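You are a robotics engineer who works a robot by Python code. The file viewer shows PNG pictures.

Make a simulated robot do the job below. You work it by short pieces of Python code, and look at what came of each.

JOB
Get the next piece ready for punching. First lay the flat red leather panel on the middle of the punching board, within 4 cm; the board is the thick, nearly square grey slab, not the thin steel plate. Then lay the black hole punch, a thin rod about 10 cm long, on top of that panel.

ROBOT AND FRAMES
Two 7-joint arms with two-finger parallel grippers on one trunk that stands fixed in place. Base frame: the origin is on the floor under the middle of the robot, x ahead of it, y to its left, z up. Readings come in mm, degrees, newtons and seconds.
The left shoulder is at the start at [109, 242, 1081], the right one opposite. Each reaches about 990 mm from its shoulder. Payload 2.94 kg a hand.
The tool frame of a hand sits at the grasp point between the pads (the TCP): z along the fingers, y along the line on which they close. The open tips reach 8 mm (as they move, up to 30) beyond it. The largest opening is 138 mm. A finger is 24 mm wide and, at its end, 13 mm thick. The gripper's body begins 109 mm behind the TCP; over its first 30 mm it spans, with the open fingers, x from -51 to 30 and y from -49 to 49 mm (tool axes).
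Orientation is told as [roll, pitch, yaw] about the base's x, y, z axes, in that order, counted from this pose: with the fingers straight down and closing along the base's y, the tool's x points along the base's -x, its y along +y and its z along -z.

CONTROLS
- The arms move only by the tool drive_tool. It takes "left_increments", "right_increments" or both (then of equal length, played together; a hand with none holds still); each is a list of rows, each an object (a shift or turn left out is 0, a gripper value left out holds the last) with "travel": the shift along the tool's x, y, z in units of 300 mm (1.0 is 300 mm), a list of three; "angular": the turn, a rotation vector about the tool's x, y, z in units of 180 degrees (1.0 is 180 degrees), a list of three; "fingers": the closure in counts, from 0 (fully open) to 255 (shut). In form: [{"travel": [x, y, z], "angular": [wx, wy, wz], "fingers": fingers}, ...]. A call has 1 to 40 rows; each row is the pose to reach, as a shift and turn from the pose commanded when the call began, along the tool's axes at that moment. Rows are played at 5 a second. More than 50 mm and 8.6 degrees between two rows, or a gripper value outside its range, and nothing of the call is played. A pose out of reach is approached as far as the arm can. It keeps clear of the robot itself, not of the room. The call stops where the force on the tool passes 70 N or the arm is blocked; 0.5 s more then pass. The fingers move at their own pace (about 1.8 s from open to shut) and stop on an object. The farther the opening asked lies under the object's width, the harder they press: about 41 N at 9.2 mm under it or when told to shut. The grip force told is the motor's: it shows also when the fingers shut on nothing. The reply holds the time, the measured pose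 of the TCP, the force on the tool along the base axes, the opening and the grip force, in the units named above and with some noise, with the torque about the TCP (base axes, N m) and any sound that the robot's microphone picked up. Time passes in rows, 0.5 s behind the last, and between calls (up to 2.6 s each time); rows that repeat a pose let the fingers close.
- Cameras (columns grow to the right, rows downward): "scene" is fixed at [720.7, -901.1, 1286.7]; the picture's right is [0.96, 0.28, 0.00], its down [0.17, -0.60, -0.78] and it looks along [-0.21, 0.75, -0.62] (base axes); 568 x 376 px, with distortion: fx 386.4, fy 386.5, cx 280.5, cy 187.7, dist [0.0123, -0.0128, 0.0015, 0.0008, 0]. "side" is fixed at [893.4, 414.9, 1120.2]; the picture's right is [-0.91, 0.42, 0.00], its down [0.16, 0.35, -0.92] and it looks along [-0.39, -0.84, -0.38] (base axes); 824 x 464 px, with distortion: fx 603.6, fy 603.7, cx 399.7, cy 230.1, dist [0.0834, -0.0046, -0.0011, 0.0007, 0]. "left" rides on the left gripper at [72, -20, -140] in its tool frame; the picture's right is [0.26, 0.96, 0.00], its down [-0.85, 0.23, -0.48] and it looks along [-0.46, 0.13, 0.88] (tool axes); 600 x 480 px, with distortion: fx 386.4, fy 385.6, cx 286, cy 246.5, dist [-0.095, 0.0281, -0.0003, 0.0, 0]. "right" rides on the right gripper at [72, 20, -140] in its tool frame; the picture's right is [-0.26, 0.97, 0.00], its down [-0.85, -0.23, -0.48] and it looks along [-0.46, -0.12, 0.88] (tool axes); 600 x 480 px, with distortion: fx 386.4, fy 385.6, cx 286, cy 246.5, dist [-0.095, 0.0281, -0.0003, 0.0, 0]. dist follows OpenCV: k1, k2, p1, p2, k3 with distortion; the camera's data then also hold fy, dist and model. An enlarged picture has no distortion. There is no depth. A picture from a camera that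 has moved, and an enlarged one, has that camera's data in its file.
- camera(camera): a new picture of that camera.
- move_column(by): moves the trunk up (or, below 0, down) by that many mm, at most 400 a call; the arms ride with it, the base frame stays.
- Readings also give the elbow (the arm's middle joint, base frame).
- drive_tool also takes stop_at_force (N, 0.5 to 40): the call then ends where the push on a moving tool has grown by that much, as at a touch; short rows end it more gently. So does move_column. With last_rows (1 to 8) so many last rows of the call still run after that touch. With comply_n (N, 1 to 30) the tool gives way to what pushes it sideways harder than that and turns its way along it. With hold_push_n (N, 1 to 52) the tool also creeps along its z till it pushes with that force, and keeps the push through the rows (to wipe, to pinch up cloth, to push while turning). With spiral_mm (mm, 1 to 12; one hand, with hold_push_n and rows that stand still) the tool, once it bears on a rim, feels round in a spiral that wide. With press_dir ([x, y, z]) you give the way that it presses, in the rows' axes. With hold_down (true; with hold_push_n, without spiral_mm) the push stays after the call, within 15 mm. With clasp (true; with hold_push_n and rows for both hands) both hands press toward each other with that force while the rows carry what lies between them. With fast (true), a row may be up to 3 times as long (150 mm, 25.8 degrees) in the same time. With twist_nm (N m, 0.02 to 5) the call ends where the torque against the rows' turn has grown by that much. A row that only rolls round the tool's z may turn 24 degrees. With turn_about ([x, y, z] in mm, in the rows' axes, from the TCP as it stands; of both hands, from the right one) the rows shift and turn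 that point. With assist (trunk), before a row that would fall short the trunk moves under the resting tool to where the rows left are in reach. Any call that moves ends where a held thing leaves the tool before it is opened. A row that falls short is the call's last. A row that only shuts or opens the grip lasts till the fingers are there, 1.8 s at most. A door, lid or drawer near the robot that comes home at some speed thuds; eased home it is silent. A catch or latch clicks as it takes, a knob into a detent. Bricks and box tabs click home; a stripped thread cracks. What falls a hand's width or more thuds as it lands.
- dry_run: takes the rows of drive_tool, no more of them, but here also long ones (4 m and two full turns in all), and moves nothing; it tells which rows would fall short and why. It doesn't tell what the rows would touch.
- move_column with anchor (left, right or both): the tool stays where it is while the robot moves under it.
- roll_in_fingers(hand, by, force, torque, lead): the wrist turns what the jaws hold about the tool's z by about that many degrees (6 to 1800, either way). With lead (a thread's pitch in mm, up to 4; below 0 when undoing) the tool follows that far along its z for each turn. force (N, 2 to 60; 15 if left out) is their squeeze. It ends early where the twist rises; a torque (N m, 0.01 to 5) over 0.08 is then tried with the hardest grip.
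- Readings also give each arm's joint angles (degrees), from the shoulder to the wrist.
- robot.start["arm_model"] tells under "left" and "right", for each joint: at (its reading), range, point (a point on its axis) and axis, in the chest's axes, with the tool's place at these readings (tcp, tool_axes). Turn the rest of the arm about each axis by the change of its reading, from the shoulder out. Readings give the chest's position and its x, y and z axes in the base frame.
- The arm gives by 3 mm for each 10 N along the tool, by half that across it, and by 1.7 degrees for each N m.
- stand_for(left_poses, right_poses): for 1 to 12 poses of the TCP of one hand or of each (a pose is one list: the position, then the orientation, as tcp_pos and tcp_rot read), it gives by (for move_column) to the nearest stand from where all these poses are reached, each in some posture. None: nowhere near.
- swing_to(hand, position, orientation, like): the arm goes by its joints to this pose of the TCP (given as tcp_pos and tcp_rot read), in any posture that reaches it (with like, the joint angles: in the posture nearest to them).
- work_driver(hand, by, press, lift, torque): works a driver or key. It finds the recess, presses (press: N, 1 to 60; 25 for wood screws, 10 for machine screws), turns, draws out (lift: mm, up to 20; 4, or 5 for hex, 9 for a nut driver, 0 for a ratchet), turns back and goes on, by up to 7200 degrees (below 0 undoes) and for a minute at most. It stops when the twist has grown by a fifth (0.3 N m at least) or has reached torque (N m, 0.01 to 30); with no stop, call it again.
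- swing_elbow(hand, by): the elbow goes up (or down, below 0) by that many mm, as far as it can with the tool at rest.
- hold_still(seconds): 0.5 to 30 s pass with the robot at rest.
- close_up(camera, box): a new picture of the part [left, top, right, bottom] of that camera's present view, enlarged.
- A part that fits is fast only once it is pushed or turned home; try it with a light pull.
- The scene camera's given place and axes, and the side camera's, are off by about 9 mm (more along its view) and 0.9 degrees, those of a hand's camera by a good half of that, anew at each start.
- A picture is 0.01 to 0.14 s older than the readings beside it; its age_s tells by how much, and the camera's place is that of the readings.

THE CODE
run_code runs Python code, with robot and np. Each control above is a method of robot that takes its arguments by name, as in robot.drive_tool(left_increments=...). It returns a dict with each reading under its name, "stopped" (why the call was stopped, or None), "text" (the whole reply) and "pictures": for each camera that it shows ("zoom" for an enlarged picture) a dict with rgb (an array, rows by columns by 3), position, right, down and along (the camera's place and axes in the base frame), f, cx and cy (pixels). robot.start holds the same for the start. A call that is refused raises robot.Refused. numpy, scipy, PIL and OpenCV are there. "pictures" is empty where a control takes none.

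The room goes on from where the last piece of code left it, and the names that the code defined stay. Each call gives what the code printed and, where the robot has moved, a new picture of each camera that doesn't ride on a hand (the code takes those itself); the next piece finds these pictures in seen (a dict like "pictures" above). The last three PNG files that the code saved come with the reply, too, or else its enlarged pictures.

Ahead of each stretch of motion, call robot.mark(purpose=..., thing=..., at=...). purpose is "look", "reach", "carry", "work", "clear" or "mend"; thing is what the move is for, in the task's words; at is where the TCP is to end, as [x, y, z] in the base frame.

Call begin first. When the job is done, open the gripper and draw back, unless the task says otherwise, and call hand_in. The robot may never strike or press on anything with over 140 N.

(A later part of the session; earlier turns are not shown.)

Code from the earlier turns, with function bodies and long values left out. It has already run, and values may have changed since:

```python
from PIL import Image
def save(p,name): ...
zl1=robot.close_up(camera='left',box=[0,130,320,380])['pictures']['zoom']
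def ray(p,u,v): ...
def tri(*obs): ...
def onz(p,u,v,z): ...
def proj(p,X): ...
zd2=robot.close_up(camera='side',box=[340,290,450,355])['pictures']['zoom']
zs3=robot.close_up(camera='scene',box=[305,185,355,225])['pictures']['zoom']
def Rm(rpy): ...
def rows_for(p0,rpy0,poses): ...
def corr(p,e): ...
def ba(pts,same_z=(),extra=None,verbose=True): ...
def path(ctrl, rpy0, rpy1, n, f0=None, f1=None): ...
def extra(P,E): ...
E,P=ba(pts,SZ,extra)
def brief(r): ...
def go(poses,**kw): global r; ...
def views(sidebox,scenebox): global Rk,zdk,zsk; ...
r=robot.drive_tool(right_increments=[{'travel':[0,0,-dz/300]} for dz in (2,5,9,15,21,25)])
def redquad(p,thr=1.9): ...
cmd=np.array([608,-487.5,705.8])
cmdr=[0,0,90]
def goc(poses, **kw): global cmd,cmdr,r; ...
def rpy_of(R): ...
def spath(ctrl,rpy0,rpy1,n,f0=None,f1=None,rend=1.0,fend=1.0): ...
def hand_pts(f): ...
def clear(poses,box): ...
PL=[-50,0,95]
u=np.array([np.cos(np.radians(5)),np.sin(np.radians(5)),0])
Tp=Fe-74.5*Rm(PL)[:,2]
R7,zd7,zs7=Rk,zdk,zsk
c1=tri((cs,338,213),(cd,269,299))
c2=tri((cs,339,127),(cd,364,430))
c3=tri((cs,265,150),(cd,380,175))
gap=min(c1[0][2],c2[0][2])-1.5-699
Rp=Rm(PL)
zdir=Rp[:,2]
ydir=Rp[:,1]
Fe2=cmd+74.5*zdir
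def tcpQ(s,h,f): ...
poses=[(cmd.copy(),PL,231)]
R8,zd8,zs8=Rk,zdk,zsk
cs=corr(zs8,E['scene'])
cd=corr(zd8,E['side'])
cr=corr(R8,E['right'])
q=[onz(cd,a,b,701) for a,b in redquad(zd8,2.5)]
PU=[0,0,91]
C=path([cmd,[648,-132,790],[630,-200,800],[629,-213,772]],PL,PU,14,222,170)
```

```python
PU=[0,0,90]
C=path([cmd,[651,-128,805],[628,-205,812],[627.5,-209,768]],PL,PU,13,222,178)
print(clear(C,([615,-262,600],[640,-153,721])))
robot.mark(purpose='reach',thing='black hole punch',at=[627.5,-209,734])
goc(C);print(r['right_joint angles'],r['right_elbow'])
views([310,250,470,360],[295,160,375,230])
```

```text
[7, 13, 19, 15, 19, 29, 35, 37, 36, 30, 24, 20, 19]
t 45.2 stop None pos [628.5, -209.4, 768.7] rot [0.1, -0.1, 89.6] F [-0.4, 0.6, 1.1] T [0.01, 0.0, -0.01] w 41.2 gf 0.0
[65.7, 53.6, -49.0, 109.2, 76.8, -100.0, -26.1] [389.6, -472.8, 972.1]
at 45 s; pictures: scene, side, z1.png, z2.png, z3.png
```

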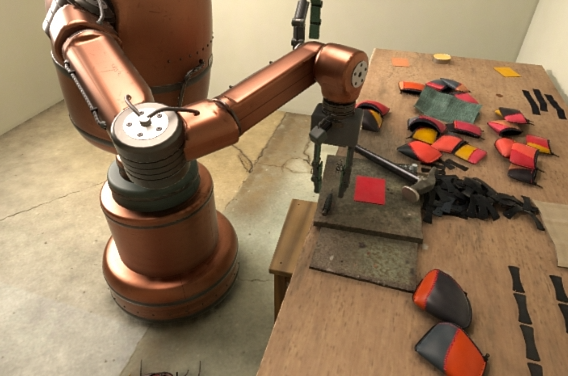

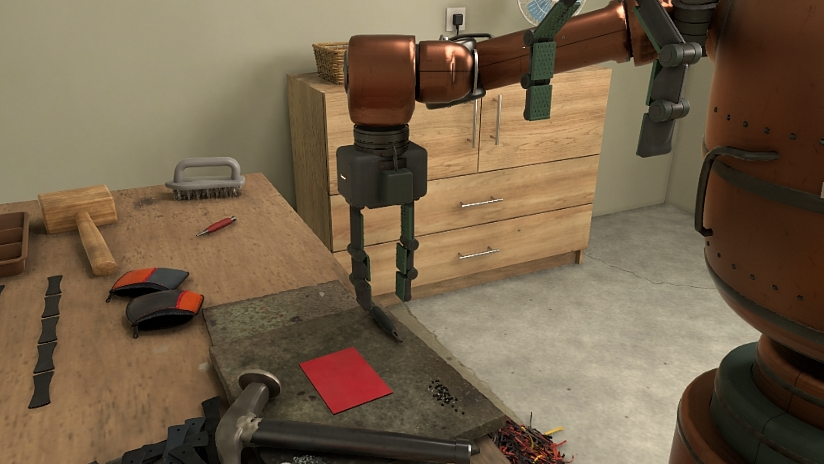

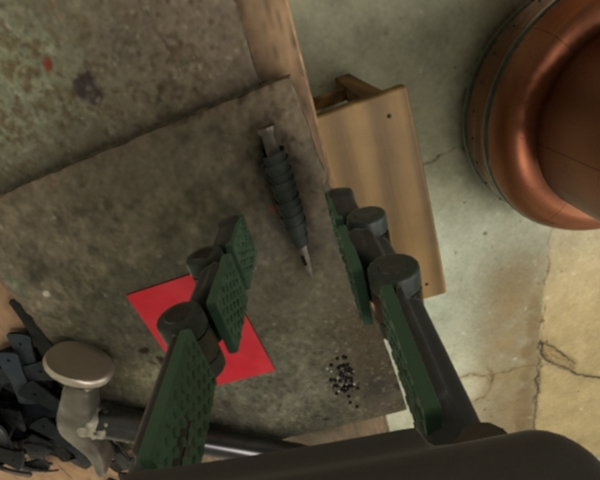

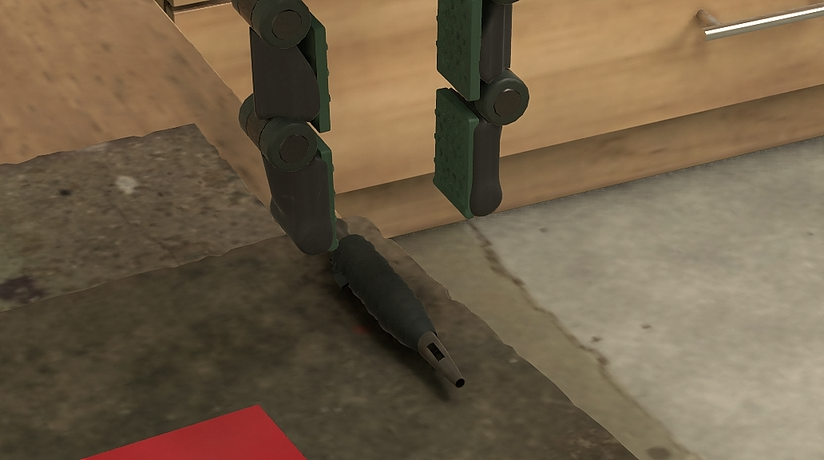

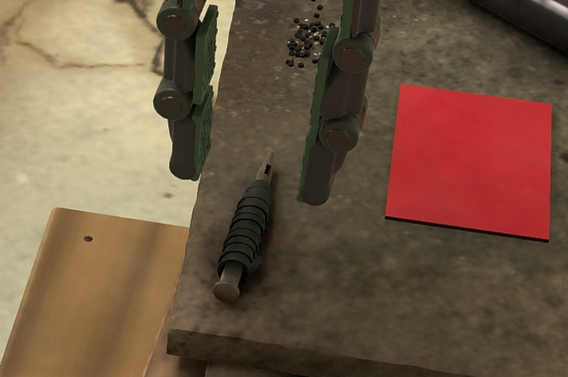

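```python
R9,zd9,zs9=Rk,zdk,zsk
cs=corr(zs9,E['scene']);cd=corr(zd9,E['side']);cr=corr(R9,E['right'])
h_=onz(cr,265,129,709);t_=onz(cr,310,275,709);print(h_,t_)
print('width',onz(cr,270,187,709),onz(cr,295,181,709))
print('tip',tri((cs,272,152),(cd,460,383)),'finger',tri((cs,198,180),(cd,434,183)),tri((cs,211,147),(cd,468,218)))
mid=(h_+t_)/2
if abs(mid[0]-627.5)<4:
    robot.mark(purpose='reach',thing='black hole punch',at=[627.5,-209,733.5])
    goc(path([cmd,[627.5,-209,733.4]],PU,PU,6,178,196),stop_at_force=4)
    views([330,270,440,355],[300,175,360,225])
```

```text
[ 629.1 -250.9  709. ] [ 628.5 -157.   709. ]
width [ 635.8 -219.5  709. ] [ 621.5 -219.1  709. ]
tip (array([ 627.8, -154.1,  706.7]), [0.1, 0.1]) finger (array([ 606.3, -219.3,  735.8]), [0.3, 0.3]) (array([ 606.3, -195. ,  735.5]), [0.6, 0.6])
t 47.2 stop None pos [628.1, -209.5, 734.5] rot [0.2, 0.0, 89.6] F [-0.4, 0.1, 0.5] T [0.03, -0.03, 0.02] w 34.0 gf 0.2
at 47 s; pictures: scene, side, z1.png, z2.png, z3.png
```

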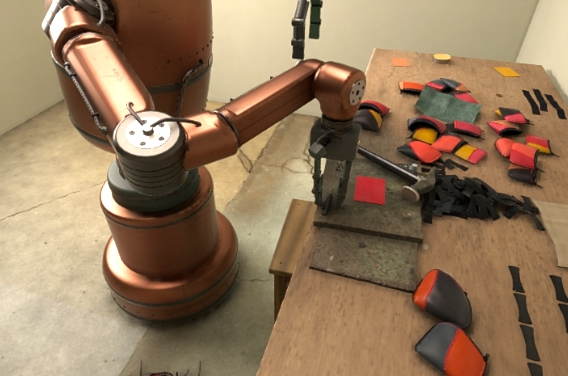

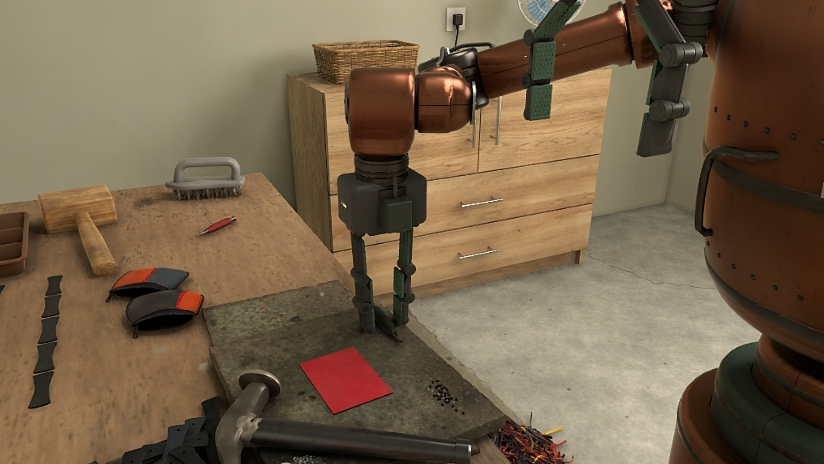

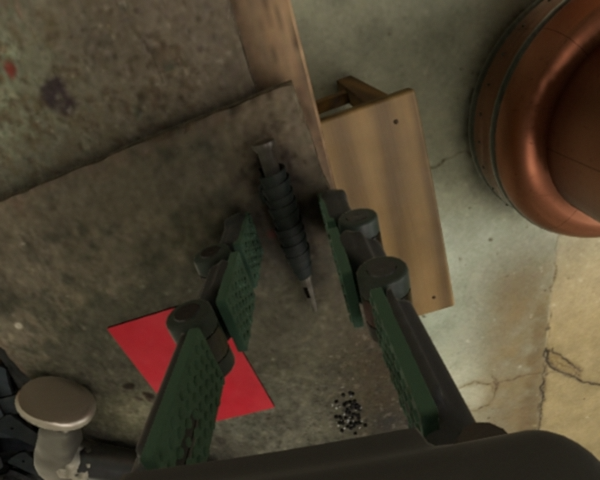

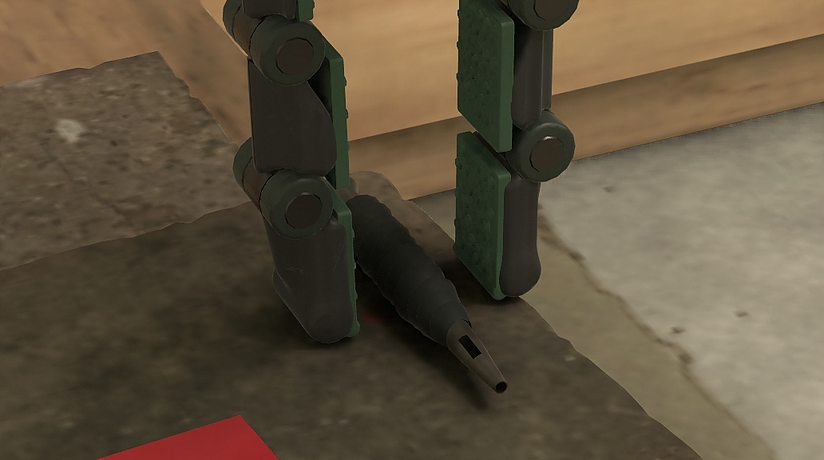

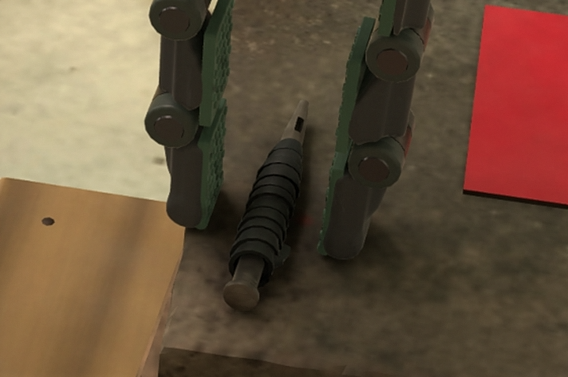

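```python
robot.mark(purpose='reach',thing='black hole punch',at=[627.5,-209,733])
g=np.array([627.3,-209,732.4])
goc([(g,PU,212),(g,PU,226),(g,PU,239)])
zg=r['right_tcp_pos'][2];rg=r
Rg=robot.close_up(camera='right',box=[170,130,420,330])['pictures']['zoom']
if r['right_gripper_force']>10 and r['right_grip_width']>11:
    robot.mark(purpose='carry',thing='black hole punch',at=[714,-129,736])
    PP=[0,0,94.6]
    goc(path([g,g+[0,0,50],[714,-130,785],[714,-130,741]],PU,PP,12,239,239))
views([280,290,440,420],[330,155,410,220])
Rh=robot.close_up(camera='right',box=[170,130,420,330])['pictures']['zoom']
Image.fromarray(np.hstack([Rg['rgb'],Rh['rgb']])).save('z1.png')
```

```text
t 48.3 stop None pos [627.3, -208.7, 732.0] rot [0.1, 0.1, 89.7] F [1.6, 1.0, 0.6] T [-0.02, 0.02, 0.01] w 13.2 gf 17.9
t 51.3 stop None pos [713.7, -129.2, 741.9] rot [-0.1, 0.0, 94.6] F [0.3, 0.0, 0.1] T [-0.01, -0.01, 0.03] w 13.2 gf 17.5
at 51 s; pictures: scene, side, z2.png, z3.png, z1.png
```

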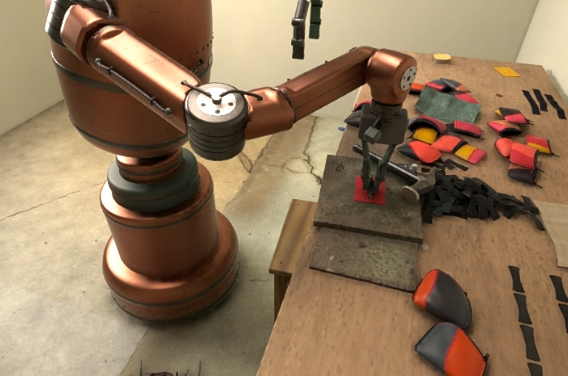

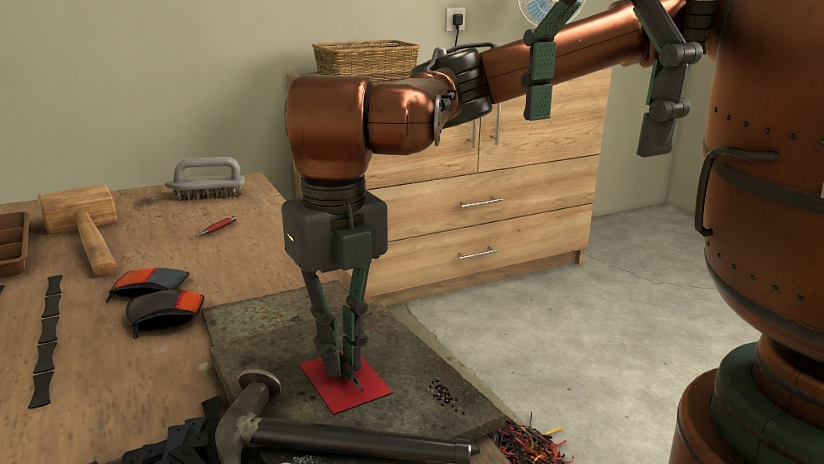

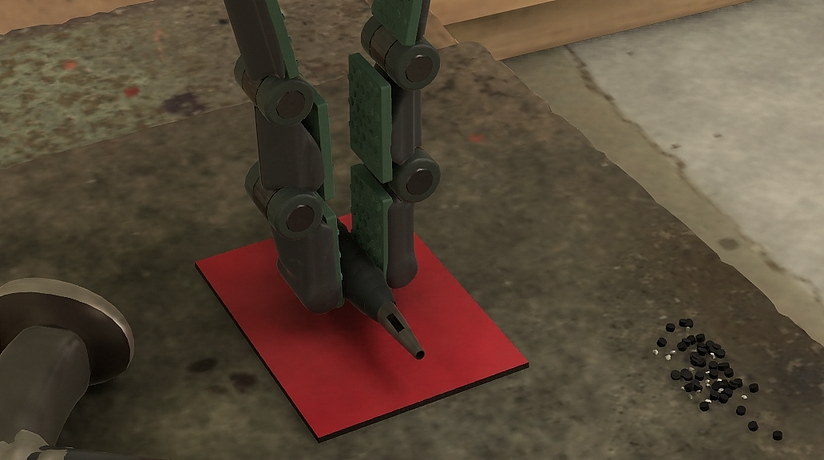

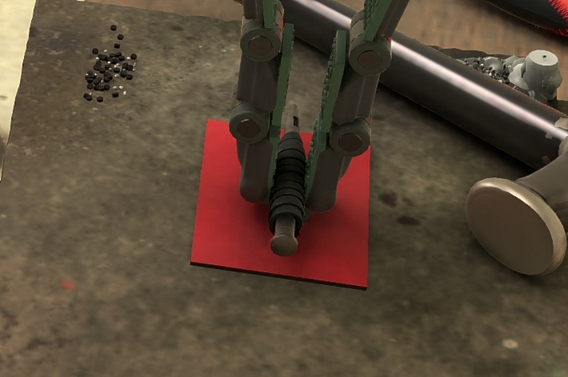

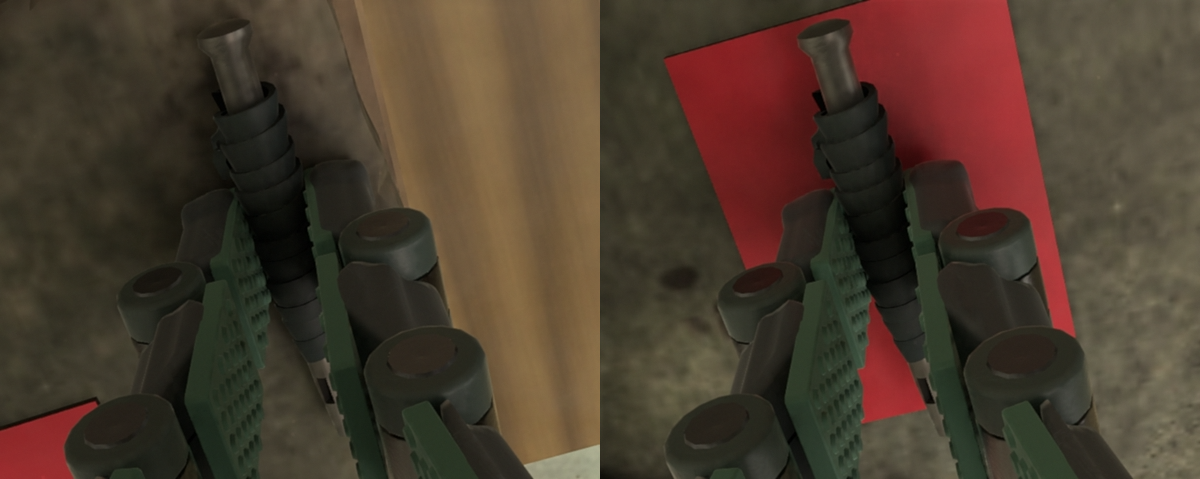

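```python
cs=corr(zsk,E['scene']);cd=corr(zdk,E['side'])
print('tip',tri((cs,295,103),(cd,420,354)))
robot.mark(purpose='carry',thing='black hole punch',at=[714,-130,734])
goc(path([cmd,[714,-130,733.6]],PP,PP,4,239,239),stop_at_force=3)
views([280,290,440,420],[330,155,410,220])
```

```text
tip (array([710.8, -75.3, 716.8]), [0.2, 0.2])
t 52.6 stop None pos [713.9, -129.9, 735.1] rot [-0.1, 0.0, 94.7] F [0.1, -0.1, 0.7] T [0.02, 0.04, 0.01] w 13.2 gf 17.3
at 53 s; pictures: scene, side, z1.png, z2.png, z3.png
```

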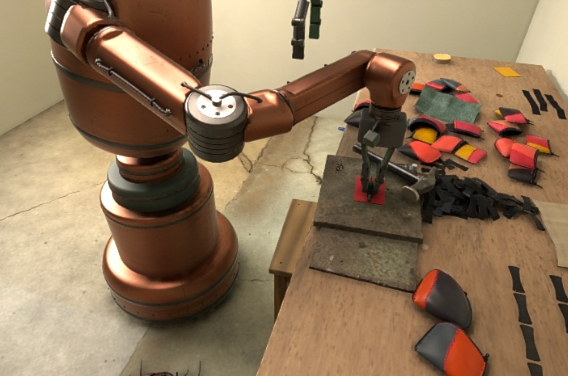

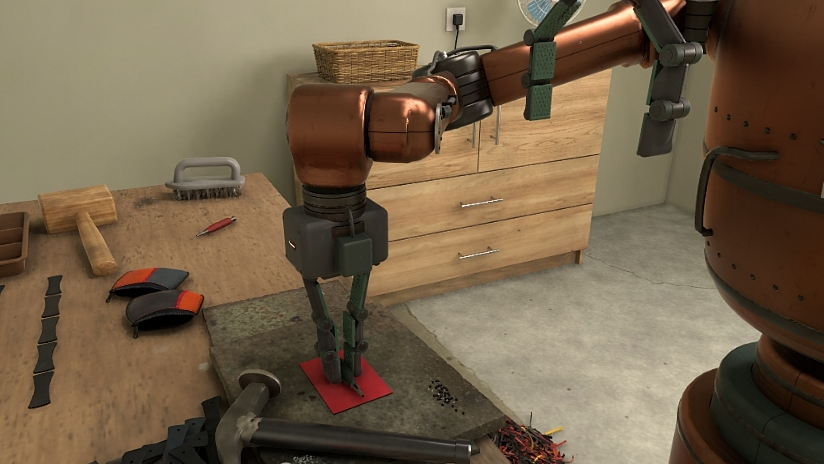

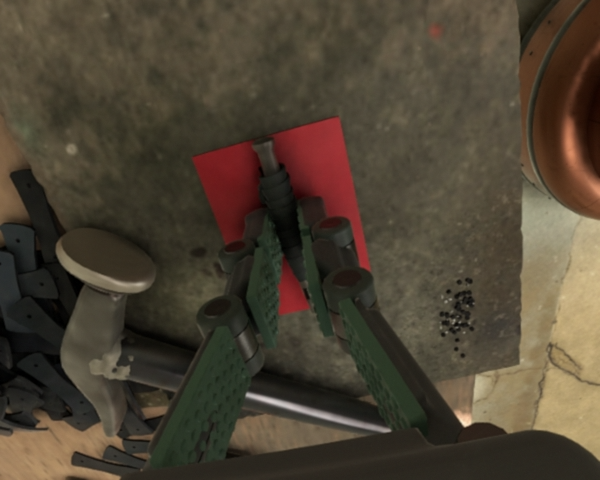

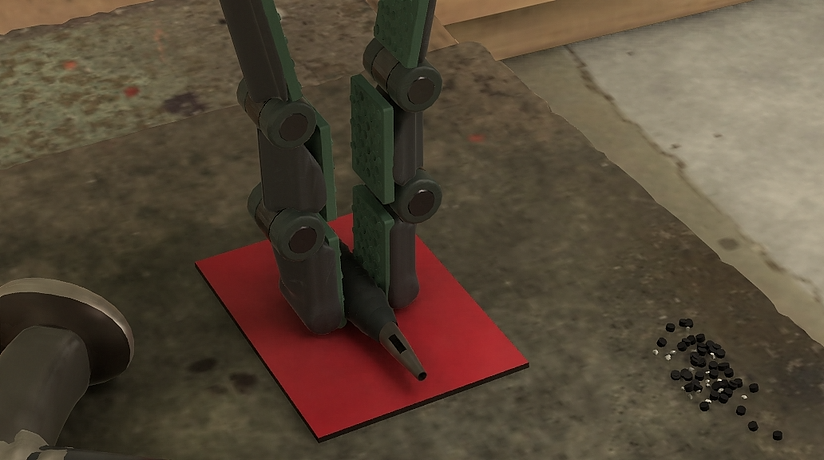

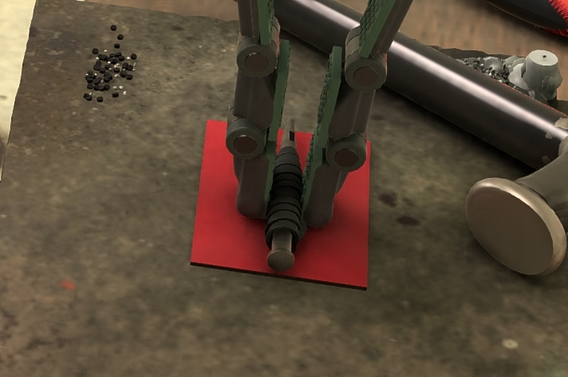

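```python
robot.mark(purpose='clear',thing='black hole punch',at=[680,-230,860])
g=np.array([714,-130,732.7])
goc([(g,PP,239),(g,PP,229),(g,PP,218),(g+[0,0,1],PP,198)])
views([280,290,440,420],[330,155,410,220])
```

```text
t 54.5 stop None pos [715.4, -129.5, 734.8] rot [-0.1, 0.0, 94.6] F [-0.6, -0.3, 3.0] T [0.05, -0.02, -0.01] w 31.0 gf 0.0
at 55 s; pictures: scene, side, z1.png, z2.png, z3.png
```

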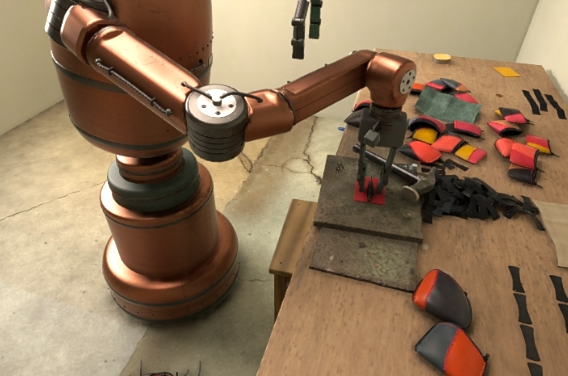

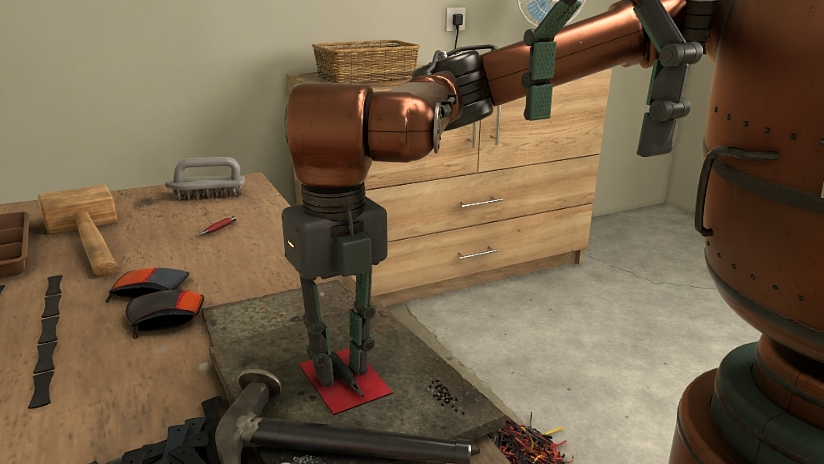

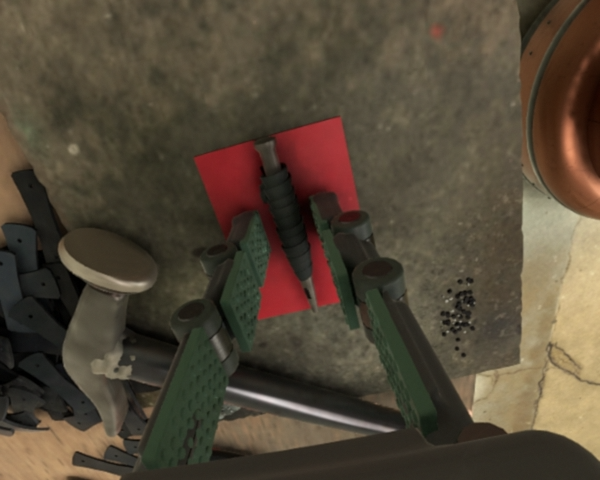

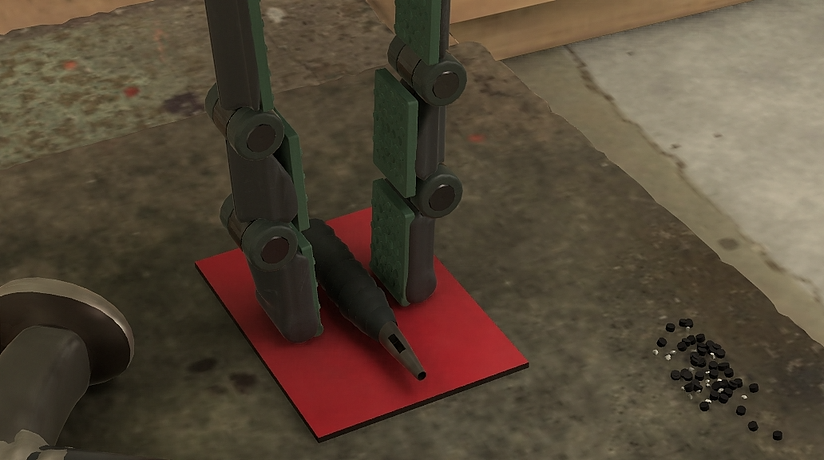

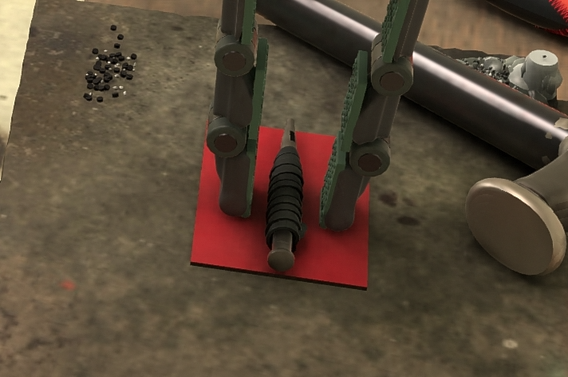

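```python
end=[620,-290,890]
D=path([cmd,[714.5,-130,830],[705,-150,880],end],PP,PP,13)
D=[(p,rp,f) for (p,rp,_),f in zip(D,[198,198,196,185,165,138,110,82,55,30,10,0,0])]
d=robot.dry_run(right_increments=rows_for(cmd,cmdr,D))['text'];print(d)
if 'every row' in d:
    robot.mark(purpose='clear',thing='black hole punch',at=end)
    goc(D)
    views([190,230,530,464],[300,145,440,250])
    cs=corr(zsk,E['scene']);cd=corr(zdk,E['side'])
    q=[onz(cd,a,b,701) for a,b in redquad(zdk,2.5)];print(q,np.mean(q,0),'board',(P['np']+P['fm'])/2)
```

```text
every row is in reach
t 58.8 stop None pos [619.0, -290.0, 890.2] rot [-0.1, 0.1, 94.7] F [-0.1, -0.5, -0.2] T [-0.01, 0.01, -0.01] w 138.1 gf 0.1
[array([ 683.4, -176.7,  701. ]), array([675.7, -76.8, 701. ]), array([743.9, -71.3, 701. ]), array([ 752. , -170.7,  701. ])] [ 713.75  -123.875  701.   ] board [ 711.80552591 -126.06596369  698.58886414]
at 59 s; pictures: scene, side, z1.png, z2.png, z3.png
```

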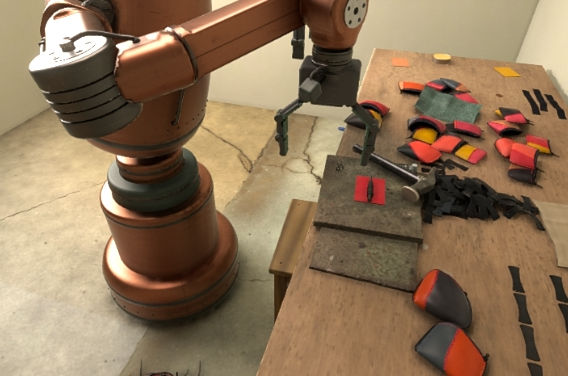

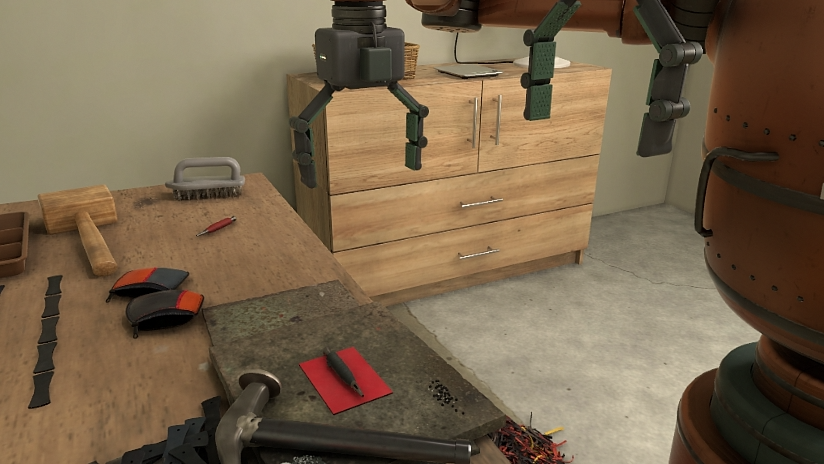

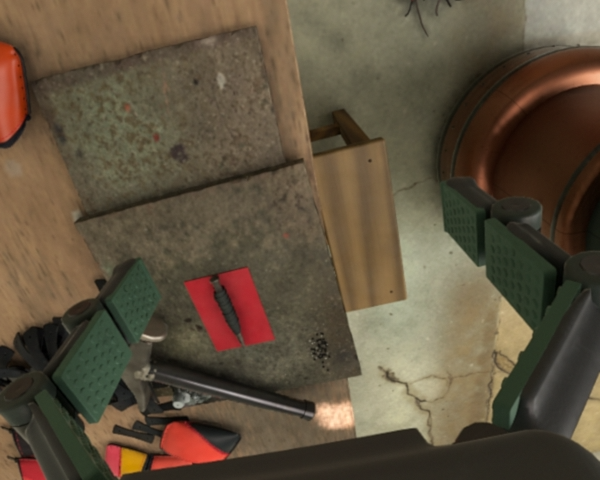

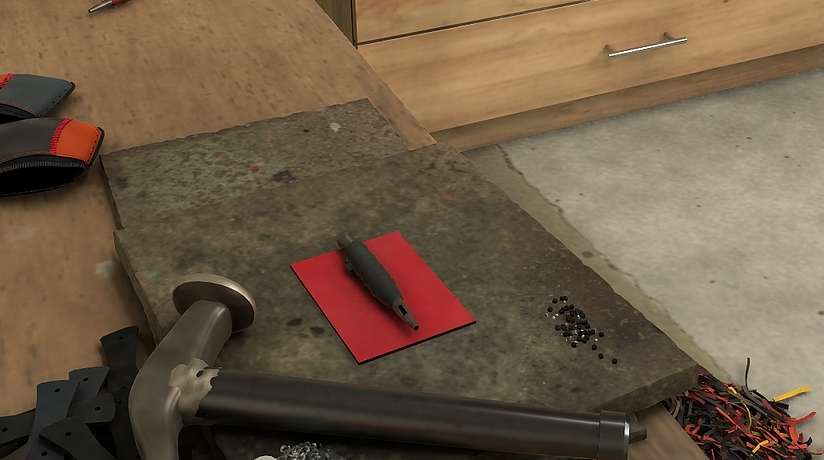

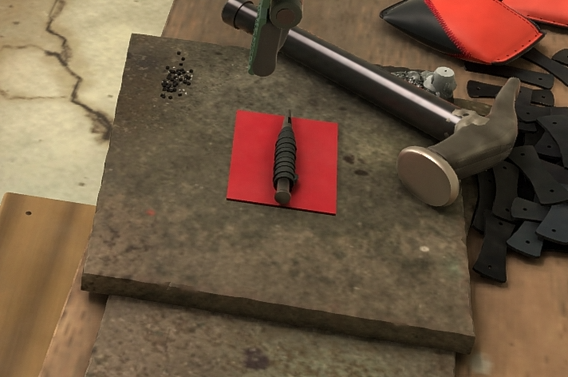

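Request:
hand_in()

```text
Handed in.
```

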